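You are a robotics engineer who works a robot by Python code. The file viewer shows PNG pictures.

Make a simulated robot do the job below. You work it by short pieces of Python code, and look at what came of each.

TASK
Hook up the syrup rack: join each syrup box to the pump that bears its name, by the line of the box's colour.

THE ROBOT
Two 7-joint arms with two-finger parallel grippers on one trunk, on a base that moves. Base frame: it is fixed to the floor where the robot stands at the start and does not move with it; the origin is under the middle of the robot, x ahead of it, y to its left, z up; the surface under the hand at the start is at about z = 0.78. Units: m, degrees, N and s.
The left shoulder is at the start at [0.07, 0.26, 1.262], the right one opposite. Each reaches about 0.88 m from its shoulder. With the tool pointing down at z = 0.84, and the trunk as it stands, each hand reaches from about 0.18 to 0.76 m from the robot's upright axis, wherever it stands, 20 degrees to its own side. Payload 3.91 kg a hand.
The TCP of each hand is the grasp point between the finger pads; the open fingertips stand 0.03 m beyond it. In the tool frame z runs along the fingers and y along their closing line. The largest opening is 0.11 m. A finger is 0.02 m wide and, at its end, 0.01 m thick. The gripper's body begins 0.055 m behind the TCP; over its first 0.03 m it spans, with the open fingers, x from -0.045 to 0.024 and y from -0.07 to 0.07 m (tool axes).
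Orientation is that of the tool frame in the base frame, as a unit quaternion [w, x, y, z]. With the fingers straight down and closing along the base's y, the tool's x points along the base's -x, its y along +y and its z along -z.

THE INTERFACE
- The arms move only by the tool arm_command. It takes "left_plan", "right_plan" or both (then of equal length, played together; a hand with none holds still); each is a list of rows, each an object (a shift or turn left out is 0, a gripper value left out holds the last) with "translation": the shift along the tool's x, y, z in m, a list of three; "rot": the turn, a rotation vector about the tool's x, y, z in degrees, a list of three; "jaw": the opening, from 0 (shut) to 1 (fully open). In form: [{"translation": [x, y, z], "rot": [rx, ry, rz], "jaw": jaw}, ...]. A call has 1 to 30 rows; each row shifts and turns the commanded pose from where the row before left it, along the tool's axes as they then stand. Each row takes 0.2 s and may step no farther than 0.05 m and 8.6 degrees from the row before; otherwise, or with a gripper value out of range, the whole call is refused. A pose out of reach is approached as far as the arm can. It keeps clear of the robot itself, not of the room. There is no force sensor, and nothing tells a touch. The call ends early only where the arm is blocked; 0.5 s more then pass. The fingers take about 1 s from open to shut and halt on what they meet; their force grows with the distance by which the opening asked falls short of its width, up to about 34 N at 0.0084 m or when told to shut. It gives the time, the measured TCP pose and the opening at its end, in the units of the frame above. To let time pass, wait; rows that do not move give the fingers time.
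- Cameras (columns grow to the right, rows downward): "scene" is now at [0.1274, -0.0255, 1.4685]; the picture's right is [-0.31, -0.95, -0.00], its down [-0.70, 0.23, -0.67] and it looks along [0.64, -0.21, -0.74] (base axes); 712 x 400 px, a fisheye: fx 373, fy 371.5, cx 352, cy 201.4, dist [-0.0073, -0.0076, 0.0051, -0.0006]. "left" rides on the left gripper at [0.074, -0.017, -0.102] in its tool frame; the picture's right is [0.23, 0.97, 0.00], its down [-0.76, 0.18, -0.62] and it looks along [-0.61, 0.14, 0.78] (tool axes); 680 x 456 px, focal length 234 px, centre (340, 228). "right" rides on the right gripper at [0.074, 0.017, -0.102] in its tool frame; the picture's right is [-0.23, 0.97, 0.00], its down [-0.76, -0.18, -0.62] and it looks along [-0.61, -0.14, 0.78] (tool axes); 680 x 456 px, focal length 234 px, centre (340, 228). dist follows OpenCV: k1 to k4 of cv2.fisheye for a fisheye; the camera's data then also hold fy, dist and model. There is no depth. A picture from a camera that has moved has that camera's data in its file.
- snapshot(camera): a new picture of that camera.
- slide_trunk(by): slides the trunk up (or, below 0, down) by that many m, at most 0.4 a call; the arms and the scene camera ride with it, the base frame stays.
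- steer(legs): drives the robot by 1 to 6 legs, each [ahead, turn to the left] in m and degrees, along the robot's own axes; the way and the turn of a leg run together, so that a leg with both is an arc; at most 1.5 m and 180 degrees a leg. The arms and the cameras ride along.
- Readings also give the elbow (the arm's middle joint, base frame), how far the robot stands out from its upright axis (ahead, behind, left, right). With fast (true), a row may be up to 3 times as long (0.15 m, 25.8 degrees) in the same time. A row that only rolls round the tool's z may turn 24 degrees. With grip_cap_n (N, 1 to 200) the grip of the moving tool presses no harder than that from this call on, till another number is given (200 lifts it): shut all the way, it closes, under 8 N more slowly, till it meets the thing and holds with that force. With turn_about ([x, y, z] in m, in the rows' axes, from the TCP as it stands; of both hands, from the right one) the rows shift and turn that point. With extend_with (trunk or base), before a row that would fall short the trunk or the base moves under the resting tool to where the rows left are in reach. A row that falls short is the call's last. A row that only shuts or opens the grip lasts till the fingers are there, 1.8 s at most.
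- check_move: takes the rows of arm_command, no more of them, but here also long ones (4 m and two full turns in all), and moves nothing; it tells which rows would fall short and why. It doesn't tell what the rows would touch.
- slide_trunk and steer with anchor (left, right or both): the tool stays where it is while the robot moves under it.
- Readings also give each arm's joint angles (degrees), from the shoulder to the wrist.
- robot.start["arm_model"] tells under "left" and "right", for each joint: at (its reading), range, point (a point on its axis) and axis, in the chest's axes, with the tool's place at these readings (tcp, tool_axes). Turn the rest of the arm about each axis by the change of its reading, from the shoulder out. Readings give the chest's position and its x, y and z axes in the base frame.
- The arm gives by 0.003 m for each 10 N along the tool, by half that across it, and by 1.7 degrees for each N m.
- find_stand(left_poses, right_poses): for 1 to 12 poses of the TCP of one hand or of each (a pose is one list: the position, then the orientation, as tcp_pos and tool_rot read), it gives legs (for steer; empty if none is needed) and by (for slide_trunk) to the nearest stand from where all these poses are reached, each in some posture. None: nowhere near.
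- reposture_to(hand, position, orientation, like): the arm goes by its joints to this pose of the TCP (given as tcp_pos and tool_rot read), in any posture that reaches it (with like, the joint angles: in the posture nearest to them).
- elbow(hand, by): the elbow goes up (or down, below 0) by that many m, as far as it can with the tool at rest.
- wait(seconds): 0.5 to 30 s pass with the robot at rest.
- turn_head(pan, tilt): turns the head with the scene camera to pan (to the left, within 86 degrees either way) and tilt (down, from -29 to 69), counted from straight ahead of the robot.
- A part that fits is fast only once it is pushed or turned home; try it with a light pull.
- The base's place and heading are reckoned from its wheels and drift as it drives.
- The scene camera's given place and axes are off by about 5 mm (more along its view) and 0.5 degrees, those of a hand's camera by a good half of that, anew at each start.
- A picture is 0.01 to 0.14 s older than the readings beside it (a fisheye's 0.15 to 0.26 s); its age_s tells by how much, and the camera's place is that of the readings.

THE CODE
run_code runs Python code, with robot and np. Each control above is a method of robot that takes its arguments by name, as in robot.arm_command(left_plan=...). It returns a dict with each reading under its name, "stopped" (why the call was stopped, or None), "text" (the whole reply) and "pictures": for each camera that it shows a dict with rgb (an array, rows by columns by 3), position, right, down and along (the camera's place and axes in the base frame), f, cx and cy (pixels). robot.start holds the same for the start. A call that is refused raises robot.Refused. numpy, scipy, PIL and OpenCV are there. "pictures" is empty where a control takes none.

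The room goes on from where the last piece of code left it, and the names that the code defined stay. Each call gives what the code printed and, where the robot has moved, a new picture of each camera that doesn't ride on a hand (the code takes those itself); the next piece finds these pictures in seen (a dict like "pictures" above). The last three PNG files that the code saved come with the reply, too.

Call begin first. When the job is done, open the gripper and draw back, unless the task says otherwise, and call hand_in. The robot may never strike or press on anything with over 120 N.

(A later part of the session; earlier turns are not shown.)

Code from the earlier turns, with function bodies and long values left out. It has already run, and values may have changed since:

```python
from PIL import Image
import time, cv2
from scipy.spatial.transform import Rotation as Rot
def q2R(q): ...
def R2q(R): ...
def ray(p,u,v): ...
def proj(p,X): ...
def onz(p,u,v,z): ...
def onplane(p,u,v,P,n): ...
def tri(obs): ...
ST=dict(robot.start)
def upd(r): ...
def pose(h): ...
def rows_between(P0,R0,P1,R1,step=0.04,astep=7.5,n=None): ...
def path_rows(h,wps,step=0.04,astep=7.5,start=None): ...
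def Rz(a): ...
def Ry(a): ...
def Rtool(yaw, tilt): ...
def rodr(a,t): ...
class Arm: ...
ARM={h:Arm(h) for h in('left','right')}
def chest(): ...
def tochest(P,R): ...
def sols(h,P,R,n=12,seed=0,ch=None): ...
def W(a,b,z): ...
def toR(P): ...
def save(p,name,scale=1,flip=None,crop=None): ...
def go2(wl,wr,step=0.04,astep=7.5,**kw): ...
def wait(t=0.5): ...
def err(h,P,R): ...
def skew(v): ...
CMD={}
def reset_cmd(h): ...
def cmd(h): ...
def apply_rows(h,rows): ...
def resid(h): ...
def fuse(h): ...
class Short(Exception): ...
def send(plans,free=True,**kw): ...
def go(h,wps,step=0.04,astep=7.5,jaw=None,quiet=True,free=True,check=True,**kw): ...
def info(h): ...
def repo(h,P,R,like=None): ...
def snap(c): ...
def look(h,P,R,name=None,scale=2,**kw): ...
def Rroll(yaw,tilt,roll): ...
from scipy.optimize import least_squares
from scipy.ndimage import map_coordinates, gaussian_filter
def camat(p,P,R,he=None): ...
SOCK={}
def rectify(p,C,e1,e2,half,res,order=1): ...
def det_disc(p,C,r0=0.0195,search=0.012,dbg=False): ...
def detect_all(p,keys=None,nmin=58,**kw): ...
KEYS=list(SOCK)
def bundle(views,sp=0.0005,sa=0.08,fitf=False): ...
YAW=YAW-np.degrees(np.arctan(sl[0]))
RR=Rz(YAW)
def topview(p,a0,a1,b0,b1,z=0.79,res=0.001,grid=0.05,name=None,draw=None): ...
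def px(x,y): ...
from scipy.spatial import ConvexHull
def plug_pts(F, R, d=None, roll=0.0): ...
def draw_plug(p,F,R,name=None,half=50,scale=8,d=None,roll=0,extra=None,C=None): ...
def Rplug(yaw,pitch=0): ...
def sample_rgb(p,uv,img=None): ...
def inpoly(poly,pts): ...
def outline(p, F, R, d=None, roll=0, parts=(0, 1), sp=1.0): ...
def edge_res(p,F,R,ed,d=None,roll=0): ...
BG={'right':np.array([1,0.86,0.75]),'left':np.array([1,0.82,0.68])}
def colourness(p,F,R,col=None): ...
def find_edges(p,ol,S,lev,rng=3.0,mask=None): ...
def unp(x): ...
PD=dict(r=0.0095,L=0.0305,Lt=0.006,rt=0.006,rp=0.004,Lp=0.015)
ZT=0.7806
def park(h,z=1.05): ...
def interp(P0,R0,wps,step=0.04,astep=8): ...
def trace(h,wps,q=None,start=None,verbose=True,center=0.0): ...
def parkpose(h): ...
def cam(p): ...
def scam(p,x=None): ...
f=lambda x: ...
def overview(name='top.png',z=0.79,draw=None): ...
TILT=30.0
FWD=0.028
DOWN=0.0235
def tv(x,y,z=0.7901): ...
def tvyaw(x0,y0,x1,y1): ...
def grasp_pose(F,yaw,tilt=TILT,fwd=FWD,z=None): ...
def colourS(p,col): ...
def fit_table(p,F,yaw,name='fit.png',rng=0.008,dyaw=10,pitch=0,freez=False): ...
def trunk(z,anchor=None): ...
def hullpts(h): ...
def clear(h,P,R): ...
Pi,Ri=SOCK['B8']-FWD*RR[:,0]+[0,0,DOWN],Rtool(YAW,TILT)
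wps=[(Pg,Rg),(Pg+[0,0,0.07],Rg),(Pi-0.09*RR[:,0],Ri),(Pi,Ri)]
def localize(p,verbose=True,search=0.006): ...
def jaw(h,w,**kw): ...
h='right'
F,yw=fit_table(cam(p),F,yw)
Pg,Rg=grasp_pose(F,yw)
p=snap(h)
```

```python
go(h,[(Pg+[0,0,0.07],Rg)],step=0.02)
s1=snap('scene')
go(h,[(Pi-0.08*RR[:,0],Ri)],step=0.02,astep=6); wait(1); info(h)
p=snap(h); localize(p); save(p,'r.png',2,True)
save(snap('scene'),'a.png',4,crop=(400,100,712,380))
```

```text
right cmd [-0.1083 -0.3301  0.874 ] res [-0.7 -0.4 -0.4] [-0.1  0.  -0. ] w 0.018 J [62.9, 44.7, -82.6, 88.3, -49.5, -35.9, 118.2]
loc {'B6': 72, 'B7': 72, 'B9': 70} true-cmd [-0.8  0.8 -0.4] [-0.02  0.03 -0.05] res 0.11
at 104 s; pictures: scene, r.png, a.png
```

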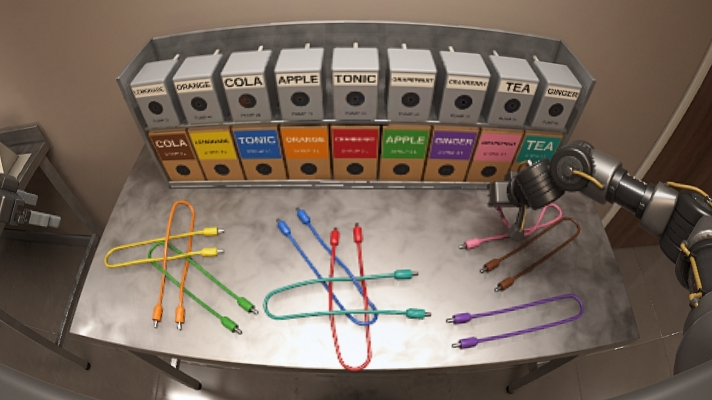

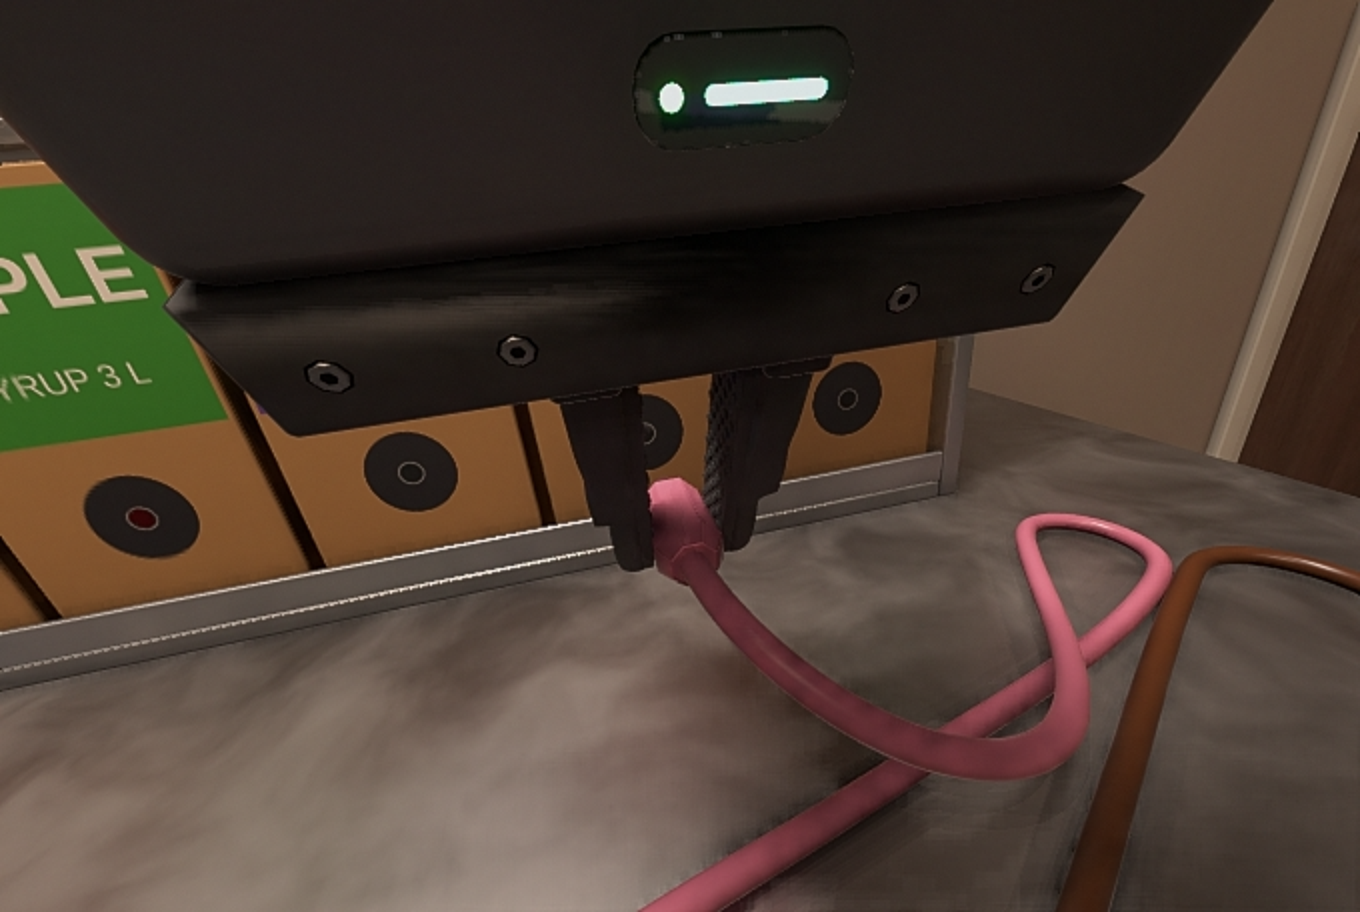

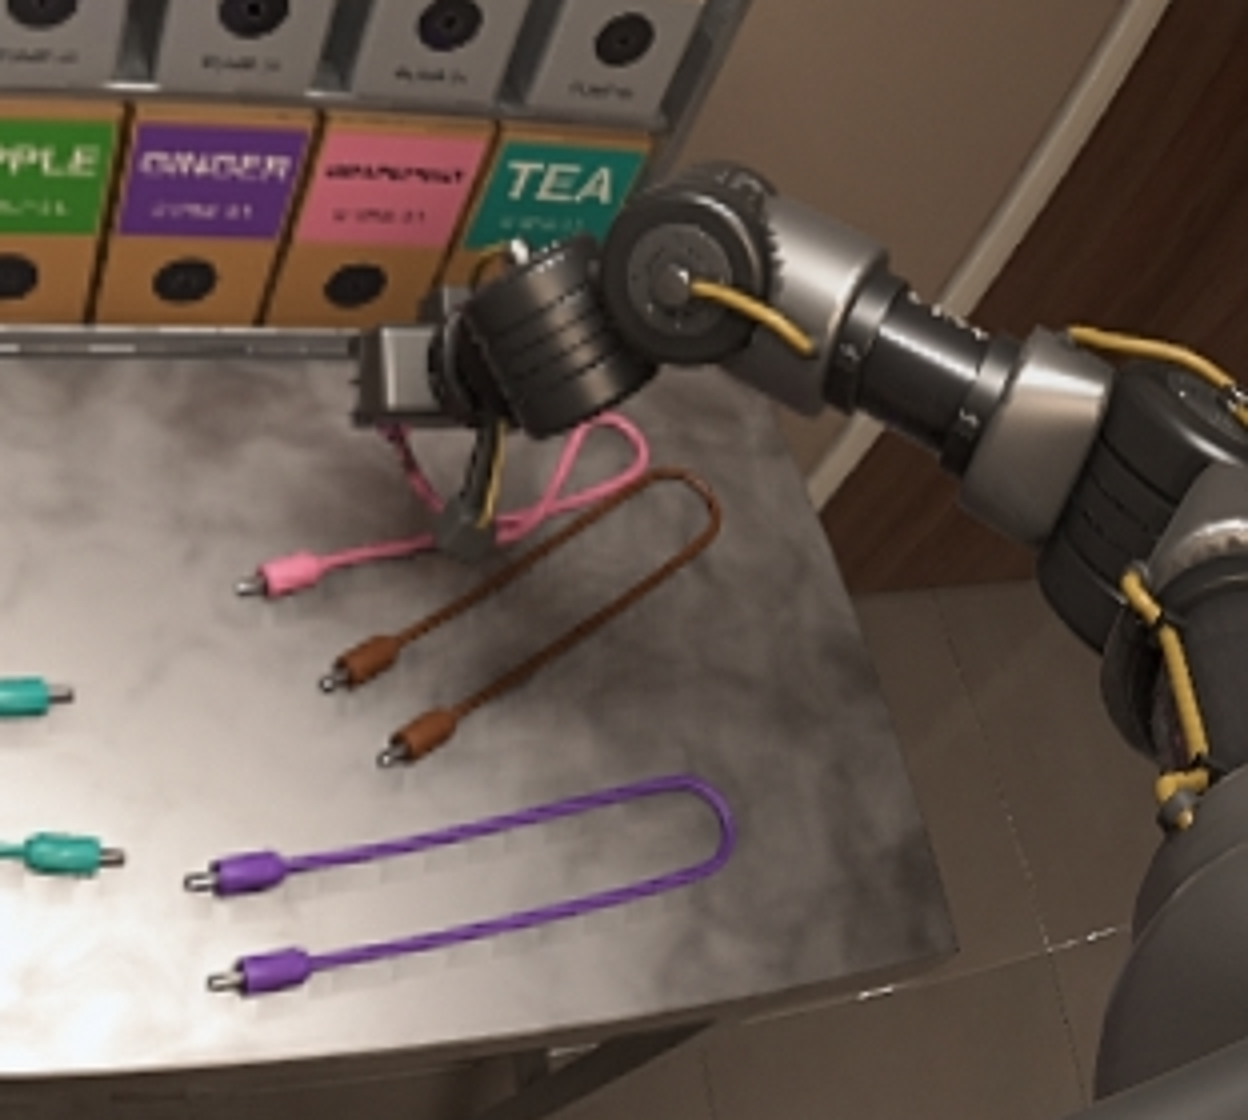

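```python
pown=p
go('left',[(W(-0.28,0.2,1.02),Rtool(YAW-50,35)),(W(-0.17,-0.13,0.90),Rtool(YAW-65,40))]); wait(); info('left')
pside=snap('left'); Pl,Rl,_=localize(pside); cs_=camat(pside,Pl,Rl)
p=snap('right'); Pr,Rr,_=localize(p); co=camat(p,Pr,Rr)
Fn=Pr+FWD*RR[:,0]-[0,0,DOWN]
save(pside,'l.png',2,True)
Image.fromarray(np.hstack([draw_plug(cs_,Fn,Rplug(YAW),half=40,scale=8),draw_plug(co,Fn,Rplug(YAW),half=40,scale=8)])).save('a.png')
```

```text
left cmd [-0.1714 -0.1295  0.9029] res [0.  0.3 0.4] [0. 0. 0.] w 0.1099 J [70.4, 2.5, -97.7, 75.1, -34.6, -16.7, 83.4]
loc {'B6': 72, 'B7': 50, 'B8': 70, 'B9': 59} true-cmd [ 0.1 -1.7 -0.7] [0.02 0.04 0.03] res 0.17
loc {'B6': 72, 'B7': 72, 'B9': 70} true-cmd [-0.4  0.3 -0.4] [-0.    0.03 -0.04] res 0.07
at 109 s; pictures: scene, l.png, a.png
```

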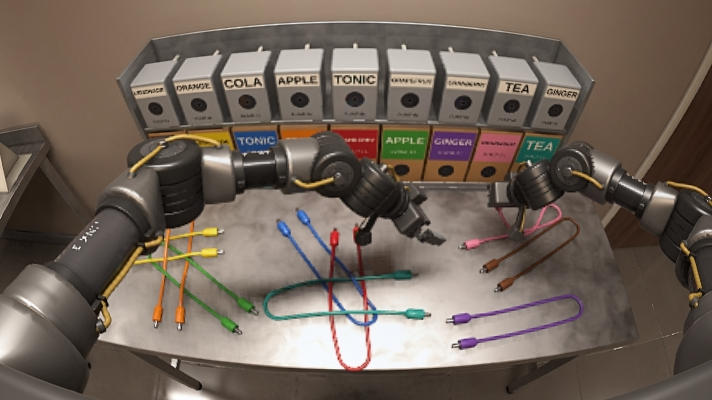

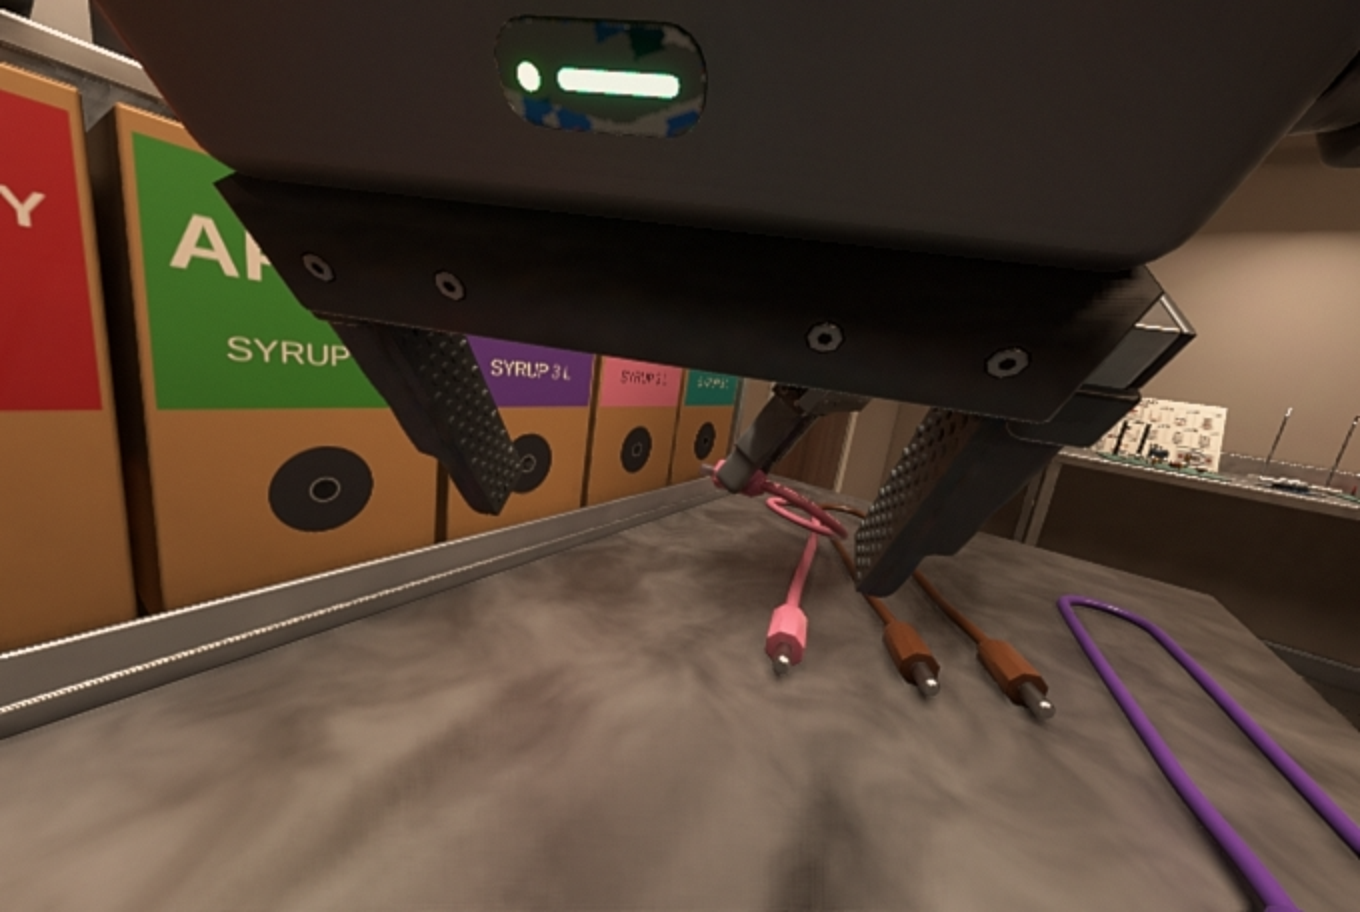

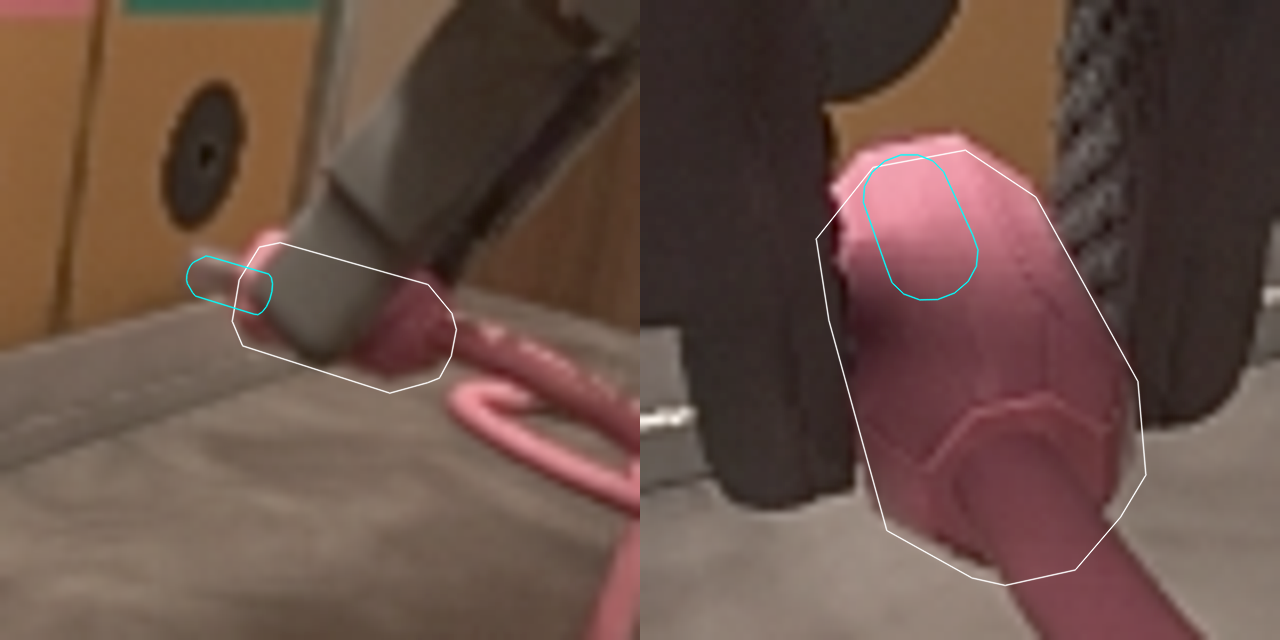

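```python
def finger_mask(p,Pt,Rt,w,sides=(1,-1),margin=1,pad=0.0):
    m=np.zeros(p['rgb'].shape[:2],np.uint8)
    for s_ in sides:
        for z0,z1,th in((0.012,0.030,0.010),(-0.05,0.012,0.018)):
            pts=np.array([[x,s_*(w/2+y),z] for x in(-0.0105,0.0105) for y in(-pad,th) for z in(z0,z1)])
            uv=proj(p,Pt+pts@Rt.T); cv2.fillConvexPoly(m,np.rint(uv[ConvexHull(uv).vertices]).astype(np.int32),1)
    return cv2.dilate(m,np.ones((2*margin+1,)*2,np.uint8))>0 if margin else m>0
def edgesS(p,F,R,roll,mask,rg,hue=None):
    S,lev=hue; ol=outline(p,F,R,roll=roll,parts=(0,))
    ol=[o for o in ol if not mask[int(round(o[4][1])),int(round(o[4][0]))]]
    return find_edges(p,ol,S,lev,rg,mask)
def chromaS(p,col,sig=0.07):
    a=p['rgb'].astype(float)+6; c=a/a.sum(-1,keepdims=True); c0=(col+6)/(col+6).sum()
    return np.exp(-0.5*(np.linalg.norm(c-c0,axis=-1)/sig)**2),1.0
def plugcol(p,F,R):
    pts=F-np.linspace(0.004,0.034,12)[:,None]*R[:,0]; return np.median(sample_rgb(p,proj(p,pts)),0)
PD['r']=0.0097
col=plugcol(co,Fn,Rplug(YAW)); print(col)
Image.fromarray(np.hstack([cv2.resize((255*chromaS(c_,col,0.05)[0][int(v)-40:int(v)+40,int(u)-40:int(u)+40]).astype(np.uint8),None,fx=8,fy=8,interpolation=cv2.INTER_CUBIC)[::-1,::-1] for c_ in(cs_,co) for u,v in proj(c_,Fn-0.01*RR[:,0])])).save('b.png')
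sgn={'right':1,'left':-1}
def un(x): return Fn+RR@x[:3]*1e-3,Rplug(YAW+x[3],x[4])
mo=finger_mask(co,Pr,Rr,0.018,(1,)); ms=finger_mask(cs_,Pr,Rr,0.018,(1,))
for views,pri in (([(co,mo),(cs_,ms)],[3,1,3,1.5,4,8]),([(co,mo)],[1,1,3,1.5,3,8])):
    x=np.array([0,0,2,0,0,0.])
    for rg in(2.5,2,1.5,1.5):
        eds=[edgesS(c_,*un(x),x[5],m,rg,chromaS(c_,col,0.05)) for c_,m in views]
        sol=least_squares(lambda x:np.concatenate([edge_res(c_,*un(x),e,roll=x[5])/0.7 for (c_,m),e in zip(views,eds)]+[x/pri]),x,loss='soft_l1'); x=sol.x
    print(x,[len(e) for e in eds],np.abs(sol.fun).mean())
    if len(views)==2:
        x2=x; Image.fromarray(np.hstack([draw_plug(c_,*un(x),half=40,scale=8,roll=x[5]) for c_ in(cs_,co)])).save('a.png')
```

```text
[86.3604 38.8926 44.7903]
[ 0.4251  0.9202  2.3816  0.1979 -0.2196  6.9612] [72, 12] 0.7361707729852207
[1.594  0.6784 1.8251 0.3237 0.7348 5.4329] [72] 0.7987177772536708
at 109 s; pictures: b.png, a.png
```

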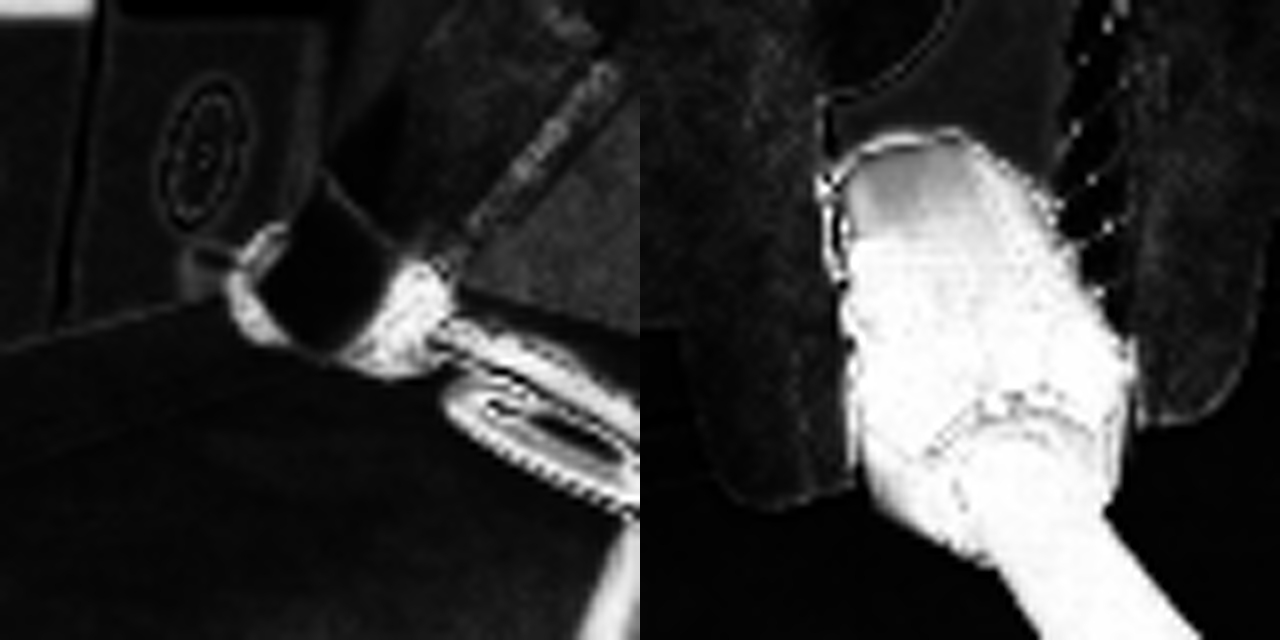

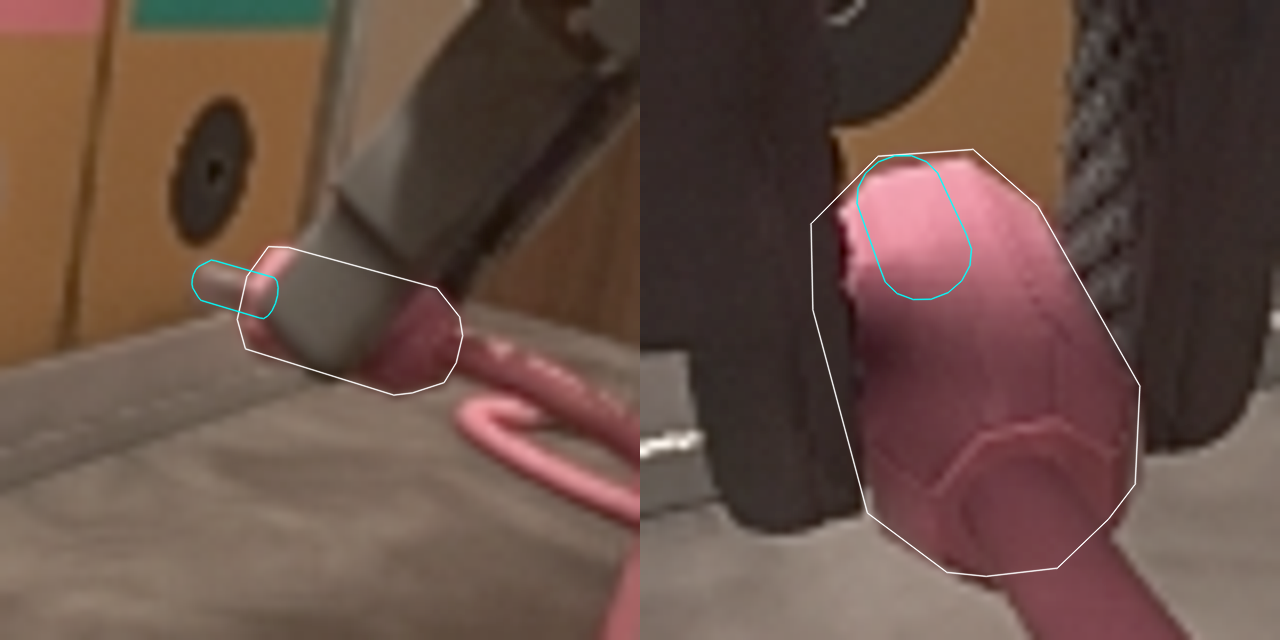

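```python
Ff,Rf=un(np.array([0.6,0.8,2.1,0,0,0]))
INH={'right':(Rr.T@(Ff-Pr),Rr.T@Rf)}
def plug_world(h,Pt,Rt): f,r=INH[h]; return Pt+Rt@f,Rt@r
def tool_for(h,F,Rp):
    f,r=INH[h]; R=Rp@r.T; return F-R@f,R
def tipstate(h,key,verbose=True,p=None):
    p=p or snap(h); Pt,Rt,det=localize(p,verbose=False); Fw,Rw=plug_world(h,Pt,Rt)
    tip=RR.T@(Fw+PD['Lp']*Rw[:,0]-SOCK[key])*1000; ax=RR.T@Rw[:,0]; P,R=p['cmd']
    if verbose: print(key,'tip mm',np.round(tip,1),'yaw %.1f pitch %.1f'%(np.degrees(ax[1]),np.degrees(ax[2])),'true-cmd',np.round(RR.T@(Pt-P)*1000,1),'read-cmd',np.round(RR.T@(p['tcp'][0]-P)*1000,1),list(det),'w',p['w'])
    return tip,p,Pt,Rt,det
def align(h,key,gap=0.004,n=4,tol=0.35):
    P,R=tool_for(h,SOCK[key]-(PD['Lp']+gap)*RR[:,0],RR)
    go(h,[(P,R)],step=0.015); wait()
    for i in range(n):
        tip,p,Pt,Rt,det=tipstate(h,key)
        if np.hypot(tip[1],tip[2])<tol or i==n-1: break
        P,R=cmd(h); go(h,[(P-RR@(tip+[gap*1000,0,0])*1e-3*np.array([1,1,1])*0.9,R)],free=False); wait()
    return tip,p,Pt,Rt
def both(h,Pt,Rt,p,key,name,half=45,scale=7):
    o='left' if h=='right' else 'right'; ps=snap(o); Pl,Rl,_=localize(ps,False); Fw,Rw=plug_world(h,Pt,Rt)
    Image.fromarray(np.hstack([draw_plug(c_,Fw,Rw,half=half,scale=scale) for c_ in(camat(ps,Pl,Rl),camat(p,Pt,Rt))])).save(name)
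tip,p,Pt,Rt=align('right','B8',0.005)
both('right',Pt,Rt,p,'B8','a.png')
```

```text
B8 tip mm [-5.5  0.2 -0.8] yaw -0.0 pitch -0.0 true-cmd [-0.4  0.2 -0.8] read-cmd [-0.3 -0.1  0. ] ['B7', 'B9'] w 0.018
B8 tip mm [-5.3 -0.   0.9] yaw -0.0 pitch -0.0 true-cmd [-0.7  0.2  0.2] read-cmd [-0.   0.7  0.7] ['B7', 'B9'] w 0.018
B8 tip mm [-4.9 -0.2 -0.7] yaw -0.0 pitch -0.0 true-cmd [-0.6  0.  -0.6] read-cmd [-1.1  1.1 -0. ] ['B7', 'B9'] w 0.018
B8 tip mm [-4.9 -0.2 -0.6] yaw -0.0 pitch -0.0 true-cmd [-0.5 -0.2 -1.1] read-cmd [-1.1  0.9 -0.6] ['B7', 'B9'] w 0.018
at 114 s; pictures: scene, a.png
```

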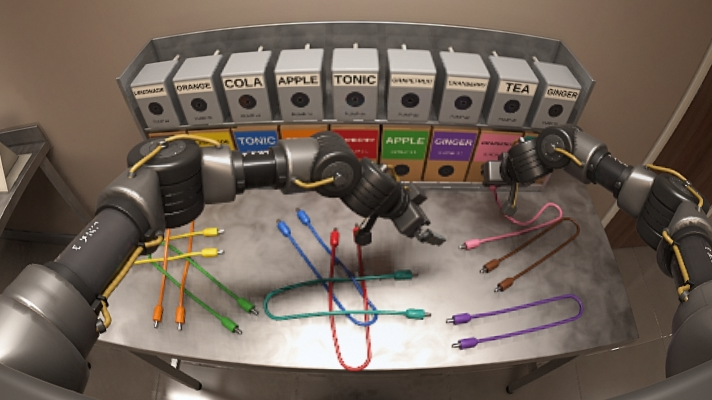

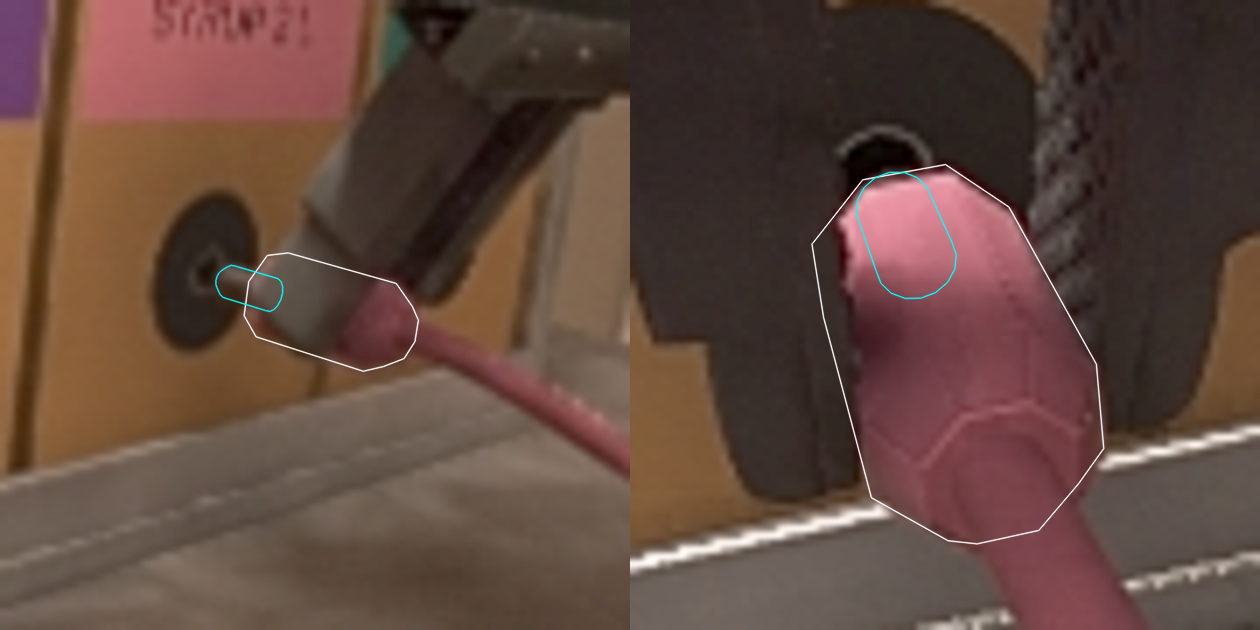

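```python
def nudge(h,da,db=0,dz=0,step=0.003,**kw):
    P,R=cmd(h); go(h,[(P+RR@np.array([da,db,dz])*1e-3,R)],step=step,free=False,check=False,**kw); wait()
h='right'
for d_,dz in((5,0.3),(4,0),(4,0)):
    nudge(h,d_,0,dz); tip,p,Pt,Rt,det=tipstate(h,'B8')
both(h,Pt,Rt,p,'B8','a.png')
```

```text
B8 tip mm [-1.   0.6  0.2] yaw -0.0 pitch -0.0 true-cmd [-1.6  0.6 -0.6] read-cmd [-3.3  1.7  0.1] ['B7', 'B9'] w 0.018
B8 tip mm [ 2.6 -0.   1. ] yaw -0.0 pitch -0.0 true-cmd [-2.  -0.   0.2] read-cmd [-2.3  0.5  0.9] ['B7', 'B9'] w 0.018
B8 tip mm [5.2 0.1 0.8] yaw -0.0 pitch -0.1 true-cmd [-3.3  0.1  0.1] read-cmd [-3.3 -0.2  1.5] ['B7', 'B9'] w 0.018
at 118 s; pictures: scene, a.png
```

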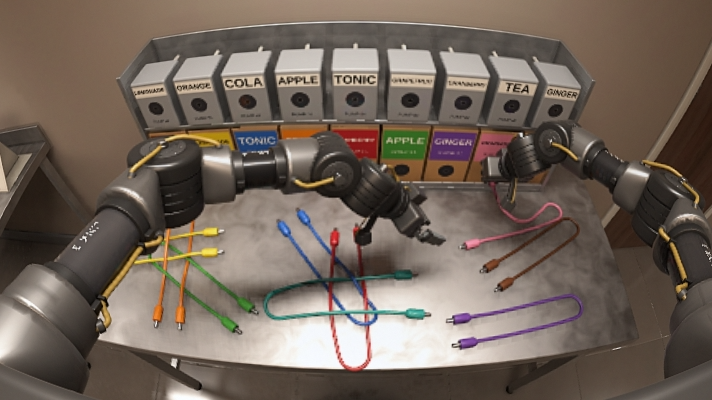

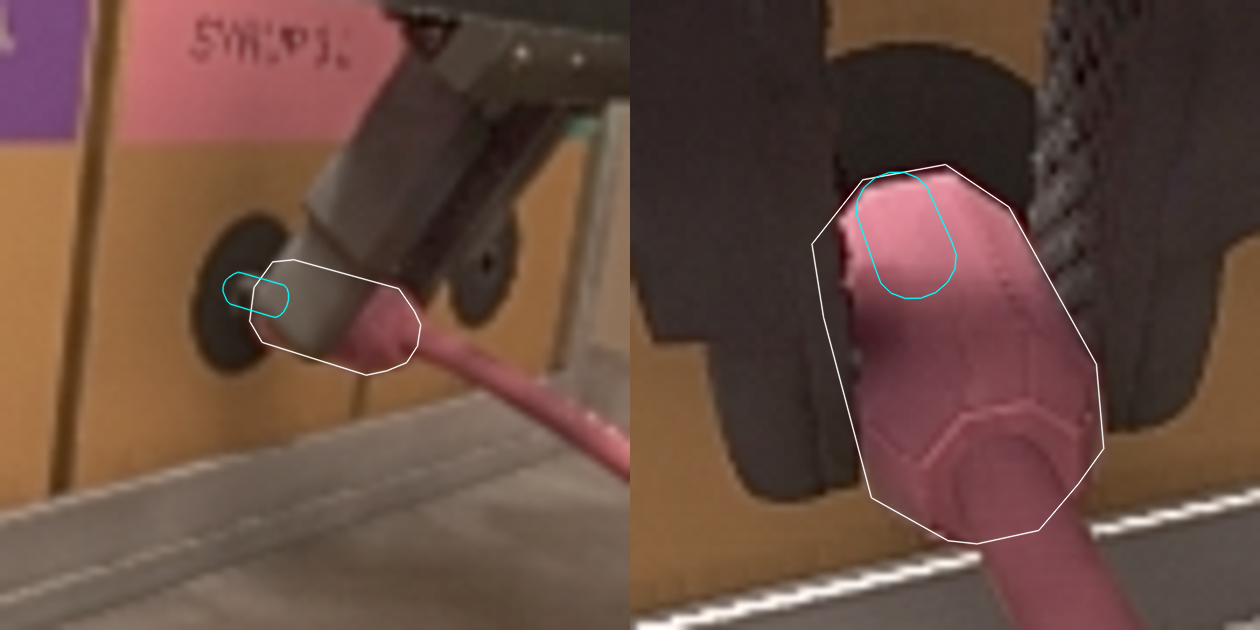

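```python
pref=p
def slip(h,p,pref):
    q=camat(p,np.zeros(3),np.eye(3)); f,r=INH[h]
    c=proj(q,f-0.033*r[:,0])[0]; u,v=int(c[0]),int(c[1]); n=15
    def pre(x):
        g=np.log(x['rgb'].astype(np.float32).sum(-1)+30); return (gaussian_filter(g,0.8)-gaussian_filter(g,3)).astype(np.float32)
    A=pre(pref)[v-n:v+n+1,u-n:u+n+1]; B=pre(p)[v-n-10:v+n+11,u-n-10:u+n+11]
    m=cv2.matchTemplate(B,A,cv2.TM_CCOEFF_NORMED); j,i=np.unravel_index(m.argmax(),m.shape)
    sub=lambda a,b,c:0.5*(a-c)/(a-2*b+c)
    du=i-10+(sub(*m[j,i-1:i+2]) if 0<i<20 else 0); dv=j-10+(sub(*m[j-1:j+2,i]) if 0<j<20 else 0)
    return np.round([du,dv,m.max()],2)
for d_,dz in((3,-0.4),(3,0),(3,0)):
    nudge(h,d_,0,dz); tip,p,Pt,Rt,det=tipstate(h,'B8'); print(slip(h,p,pref))
both(h,Pt,Rt,p,'B8','a.png')
```

```text
B8 tip mm [9.  0.1 0.7] yaw -0.0 pitch -0.1 true-cmd [-2.6  0.2  0.4] read-cmd [-3.4 -0.3 -0.5] ['B7', 'B9'] w 0.018
[-1.25 -3.15  0.74]
B8 tip mm [9.8 0.2 0.8] yaw 0.0 pitch -0.2 true-cmd [-4.7  0.2  0.5] read-cmd [-5.   1.8  1.4] ['B7', 'B9'] w 0.018
[-1.18 -3.83  0.73]
B8 tip mm [11.   0.1  0.8] yaw 0.1 pitch -0.2 true-cmd [-6.5  0.1  0.6] read-cmd [-6.5 -0.3  1.8] ['B7', 'B9'] w 0.018
[-1.45 -4.76  0.65]
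at 121 s; pictures: scene, a.png
```

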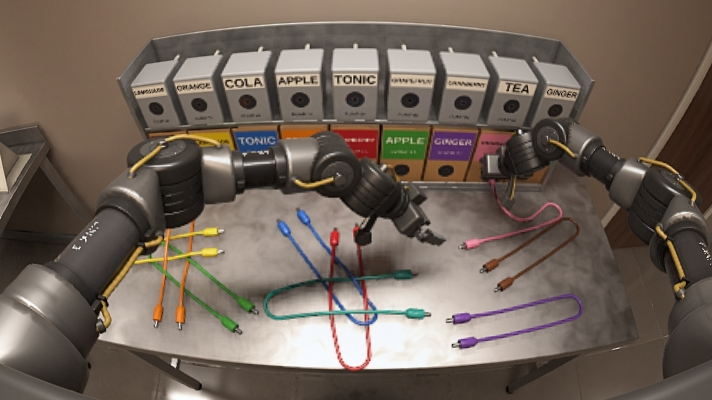

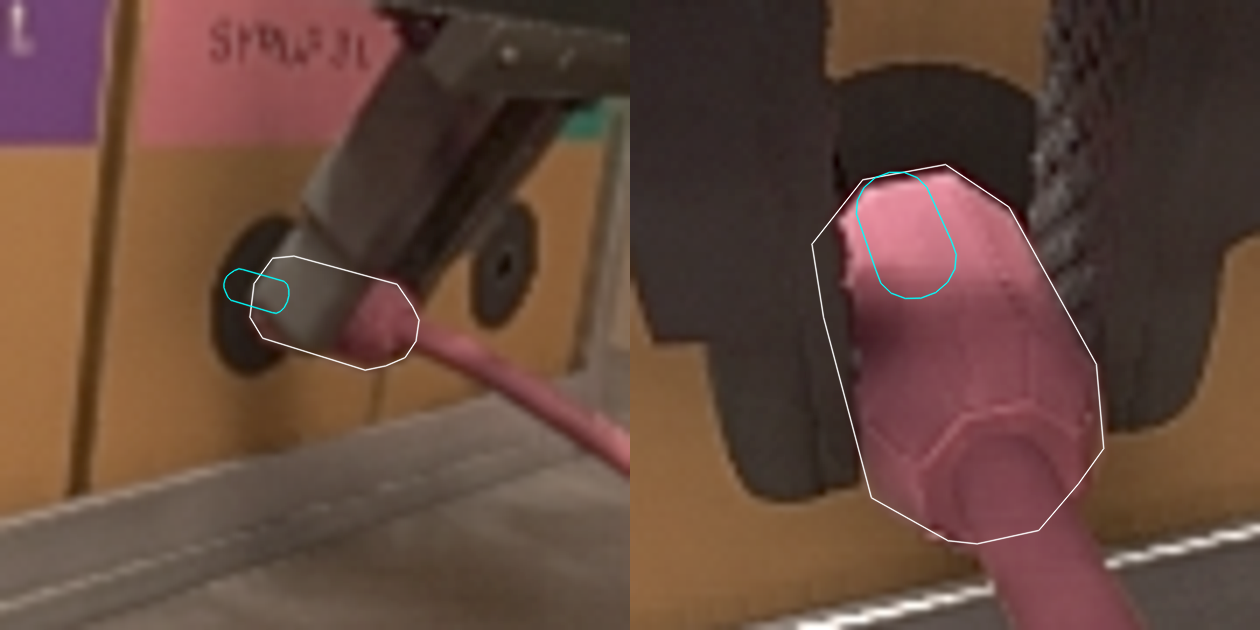

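```python
p_push=p
nudge(h,-3); tip,p,Pt,Rt,det=tipstate(h,'B8')
nudge(h,-2.5); tip,p,Pt,Rt,det=tipstate(h,'B8'); p_rel=p
print(jaw(h,0.38)); tip,p,Pt,Rt,det=tipstate(h,'B8')
P,R=cmd(h); Pseat=(P,R)
go(h,[(P-0.05*R[:,2],R)],step=0.02); wait()
p=snap(h); Pt,Rt,_=localize(p); ps=snap('left'); Pl,Rl,_=localize(ps)
Image.fromarray(np.hstack([draw_plug(c_,SOCK['B8'],RR,half=45,scale=7) for c_ in(camat(ps,Pl,Rl),camat(p,Pt,Rt))])).save('a.png')
```

```text
B8 tip mm [11.   0.1  0.8] yaw 0.1 pitch -0.2 true-cmd [-3.5  0.   0.5] read-cmd [-3.6 -0.3  1.6] ['B7', 'B9'] w 0.018
B8 tip mm [11.   0.2  0.7] yaw 0.0 pitch 0.0 true-cmd [-1.1  0.1  0.3] read-cmd [-1.3 -0.3  1.3] ['B7', 'B9'] w 0.018
0.0418
B8 tip mm [ 9.8 -0.8  0.3] yaw -0.0 pitch 0.0 true-cmd [-2.3 -0.8 -0.1] read-cmd [-1.8 -0.6  0.4] ['B7', 'B9'] w 0.0418
loc {'B6': 66, 'B7': 72, 'B8': 55, 'B9': 72} true-cmd [-1.  -0.2  0.1] [ 0.07 -0.03  0.02] res 0.05
loc {'B6': 72, 'B7': 50, 'B8': 55, 'B9': 58} true-cmd [ 0.  -1.6 -0.8] [ 0.03 -0.    0.04] res 0.18
at 126 s; pictures: scene, a.png
```

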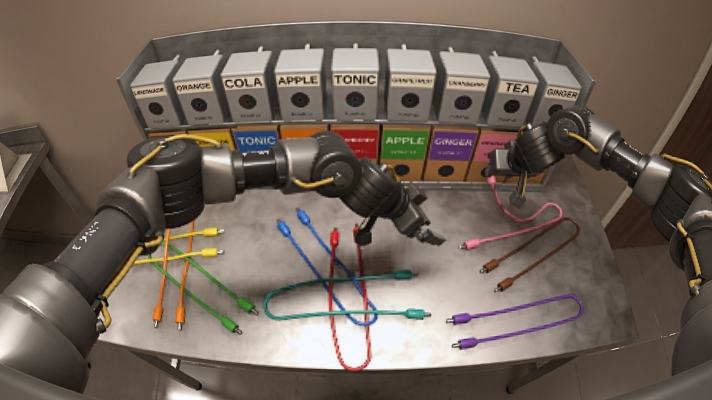

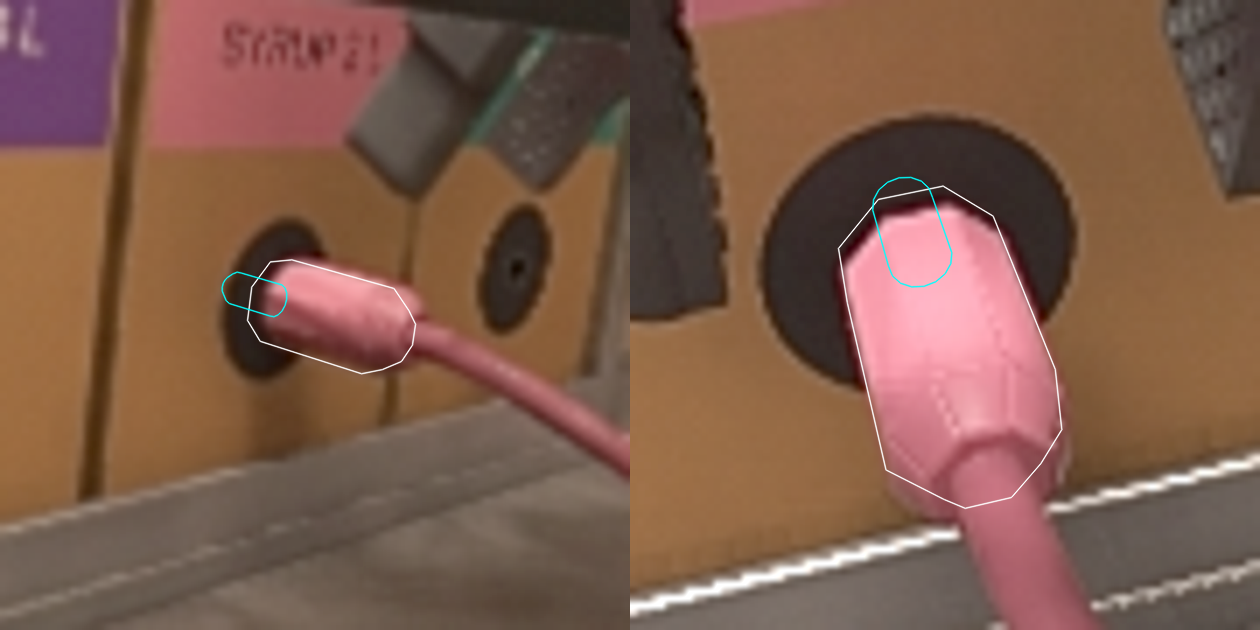

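```python
Pv,Rv=W(-0.085,-0.36,0.885),Rtool(YAW+65,25)
print(clear(h,Pv,Rv))
go(h,[(W(-0.10,-0.35,0.93),Rtool(YAW+30,30)),(Pv,Rv)],jaw=1.0); wait(); info(h)
p=snap(h); Pt,Rt,_=localize(p); save(p,'r.png',2,True)
draw_plug(camat(p,Pt,Rt),SOCK['B8'],RR,'a.png',half=60,scale=8);
```

```text
(np.float64(0.009614256735694448), np.float64(0.13023828096393542))
right cmd [-0.0853 -0.36    0.8849] res [-1.4  0.1 -0.4] [ 0.  -0.  -0.4] w 0.1097 J [74.4, 40.1, -94.6, 57.0, -53.7, 16.0, 45.4]
loc {'B9': 72} true-cmd [-0.9  0.5 -0.6] [ 0.02  0.01 -0.17] res 0.02
at 129 s; pictures: scene, r.png, a.png
```

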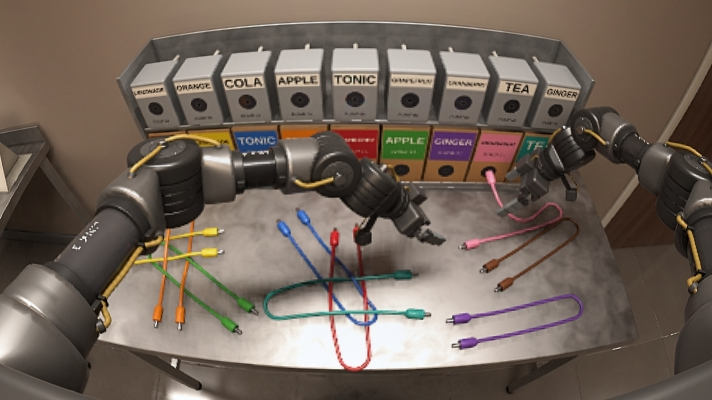

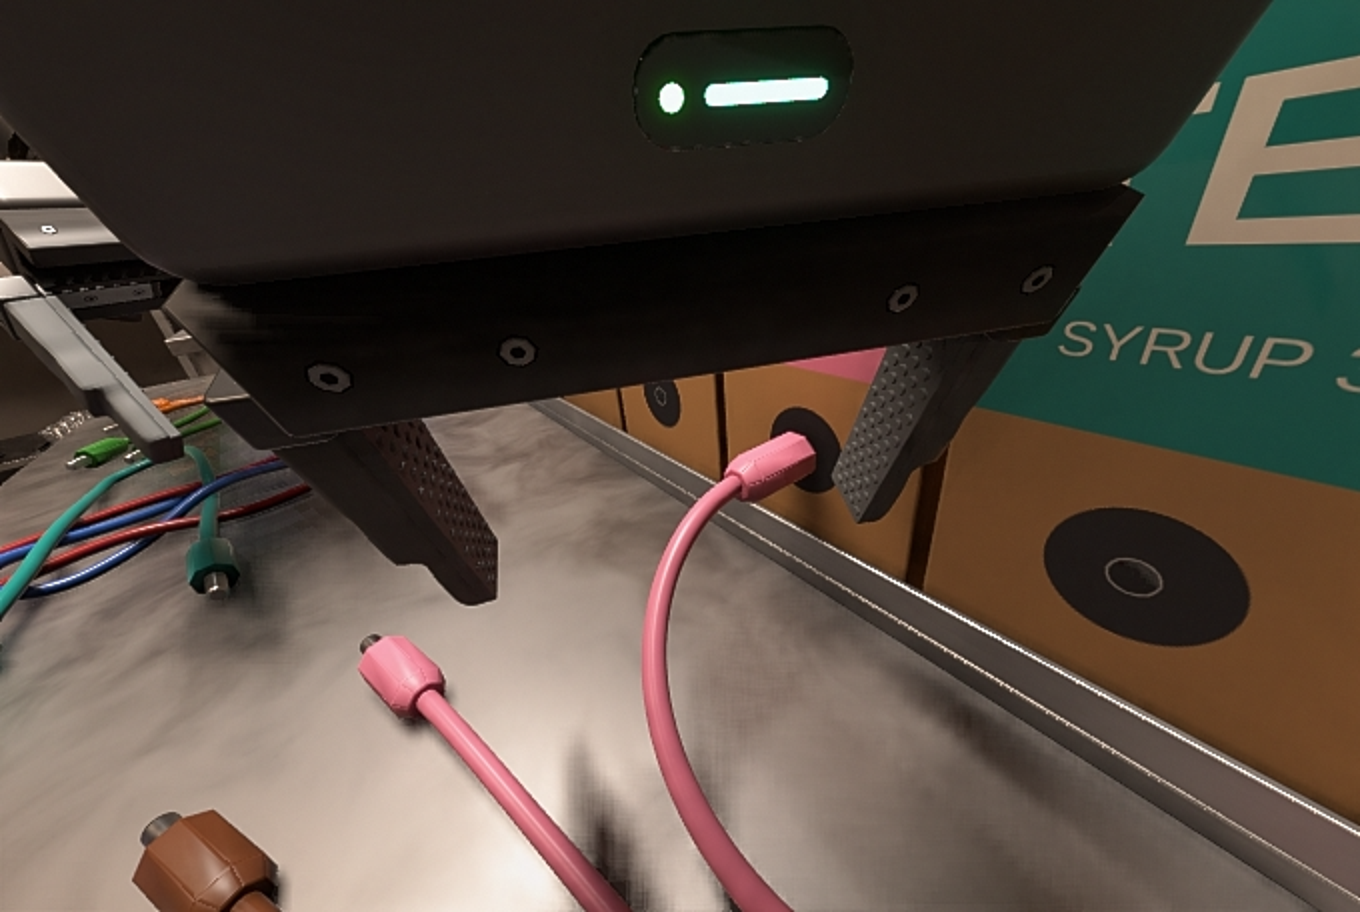

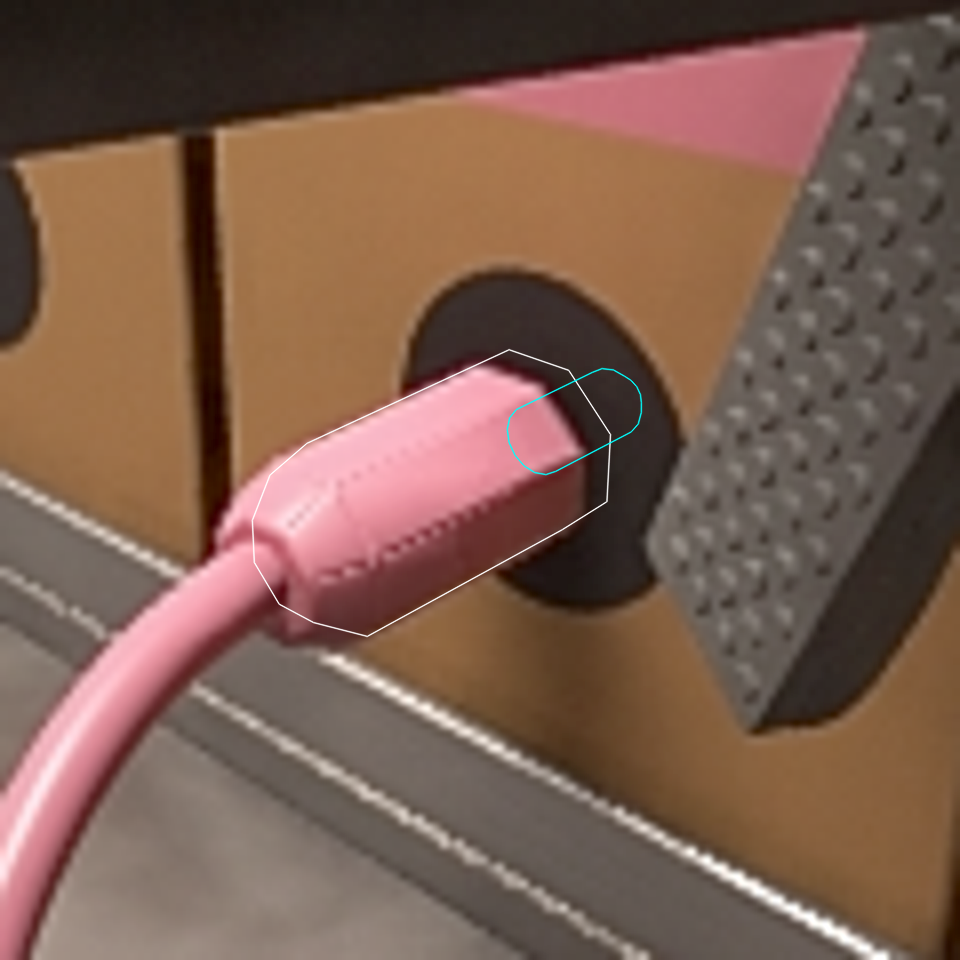

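```python
def slip(h,p,pref,show=None):
    q=camat(p,np.zeros(3),np.eye(3)); f,r=INH[h]
    body,_=plug_pts(f,r,dict(PD,r=0.0080,rt=0.0065)); uv=proj(q,body[8:]); m=np.zeros(p['rgb'].shape[:2],np.uint8)
    cv2.fillConvexPoly(m,np.rint(uv[ConvexHull(uv).vertices]).astype(np.int32),1)
    ys,xs=np.nonzero(m)
    def pre(x):
        g=np.log(x['rgb'].astype(np.float32).sum(-1)+30); return gaussian_filter(g,0.7)-gaussian_filter(g,2.0)
    A=pre(pref)[ys,xs]; B=pre(p); A=(A-A.mean())/A.std(); best=(-1,)
    for dv_ in np.arange(-7,3.1,0.125):
        for du in np.arange(-3,3.1,0.25):
            b=map_coordinates(B,[ys+dv_,xs+du],order=1); c=np.mean(A*(b-b.mean()))/b.std()
            if c>best[0]: best=(c,du,dv_)
    ppm=(proj(q,f-0.036*r[:,0])-proj(q,f-0.035*r[:,0]))[0]
    return dict(c=round(float(best[0]),2),du=float(best[1]),dv=float(best[2]),mm=round(float(np.array(best[1:])@ppm/(ppm@ppm)),1))
print(slip('right',pref,pown),slip('right',p_push,pref),slip('right',p_rel,pref))
Image.fromarray(np.hstack([cv2.resize((255*(x['rgb'][155:230,305:370][::-1,::-1]/255.)**0.6).astype(np.uint8),None,fx=7,fy=7,interpolation=cv2.INTER_CUBIC) for x in(pown,pref,p_push)])).save('a.png')
```

```text
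{'c': 0.75, 'du': -0.25, 'dv': 0.0, 'mm': 0.1} {'c': 0.77, 'du': 0.0, 'dv': 0.0, 'mm': 0.0} {'c': 0.85, 'du': 0.0, 'dv': 0.125, 'mm': -0.1}
at 129 s; pictures: a.png
```

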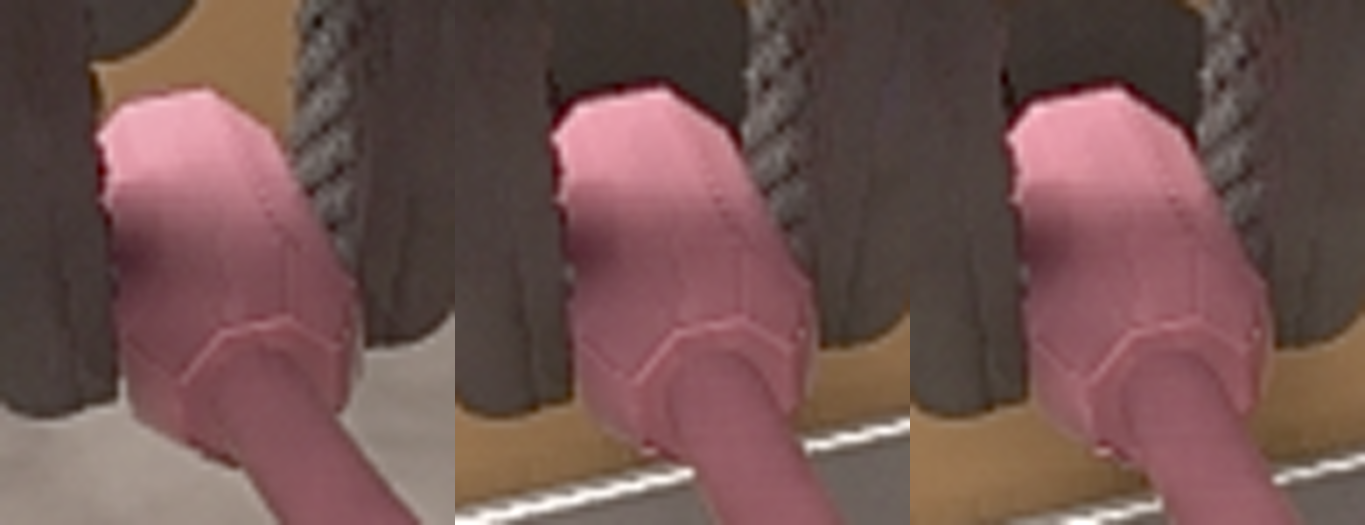

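```python
P,R=Pseat
go(h,[(W(-0.11,-0.35,0.94),Rtool(YAW+30,30))],jaw=0.38)
go(h,[(P-0.06*R[:,2],R)]); go(h,[(P,R)],step=0.012); wait()
tip,p,Pt,Rt,det=tipstate(h,'B8')
print(jaw(h,0)); wait(); tip,p,Pt,Rt,det=tipstate(h,'B8'); print(slip(h,p,pref))
for d_ in (4,2,2,2):
    nudge(h,d_,0,-0.2); tip,p,Pt,Rt,det=tipstate(h,'B8'); print(slip(h,p,pref))
both(h,Pt,Rt,p,'B8','a.png')
```

```text
B8 tip mm [11.1 -0.3  0.2] yaw -0.0 pitch -0.0 true-cmd [-0.8 -0.3 -0.2] read-cmd [-1.5 -0.   0.3] ['B7', 'B9'] w 0.0415
0.0186
B8 tip mm [11.1 -0.1 -0.1] yaw -0.0 pitch -0.0 true-cmd [-0.8 -0.  -0.5] read-cmd [-1.4  0.2 -0. ] ['B7', 'B9'] w 0.0186
{'c': 0.71, 'du': -0.25, 'dv': 0.875, 'mm': -0.6}
B8 tip mm [11.1 -0.  -0.1] yaw 0.1 pitch -0.2 true-cmd [-4.7 -0.1 -0.2] read-cmd [-5.3  0.1  0.5] ['B7', 'B9'] w 0.0186
{'c': 0.77, 'du': 0.0, 'dv': 0.625, 'mm': -0.5}
B8 tip mm [11.8  0.  -0.2] yaw 0.1 pitch -0.3 true-cmd [-6.   0.   0.1] read-cmd [-5.3 -0.4  1.4] ['B7', 'B9'] w 0.0186
{'c': 0.78, 'du': -0.25, 'dv': 0.625, 'mm': -0.4}
B8 tip mm [15.1  0.1 -0.2] yaw 0.1 pitch -0.3 true-cmd [-4.7  0.1  0.2] read-cmd [-5.1 -0.3  0.7] ['B7', 'B9'] w 0.0186
{'c': 0.76, 'du': -0.25, 'dv': 0.625, 'mm': -0.4}
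B8 tip mm [16.   0.  -0.2] yaw 0.1 pitch -0.2 true-cmd [-5.8  0.   0.4] read-cmd [-4.9  0.5  2.1] ['B7', 'B9'] w 0.018
{'c': 0.73, 'du': -0.25, 'dv': 0.75, 'mm': -0.5}
at 139 s; pictures: scene, a.png
```

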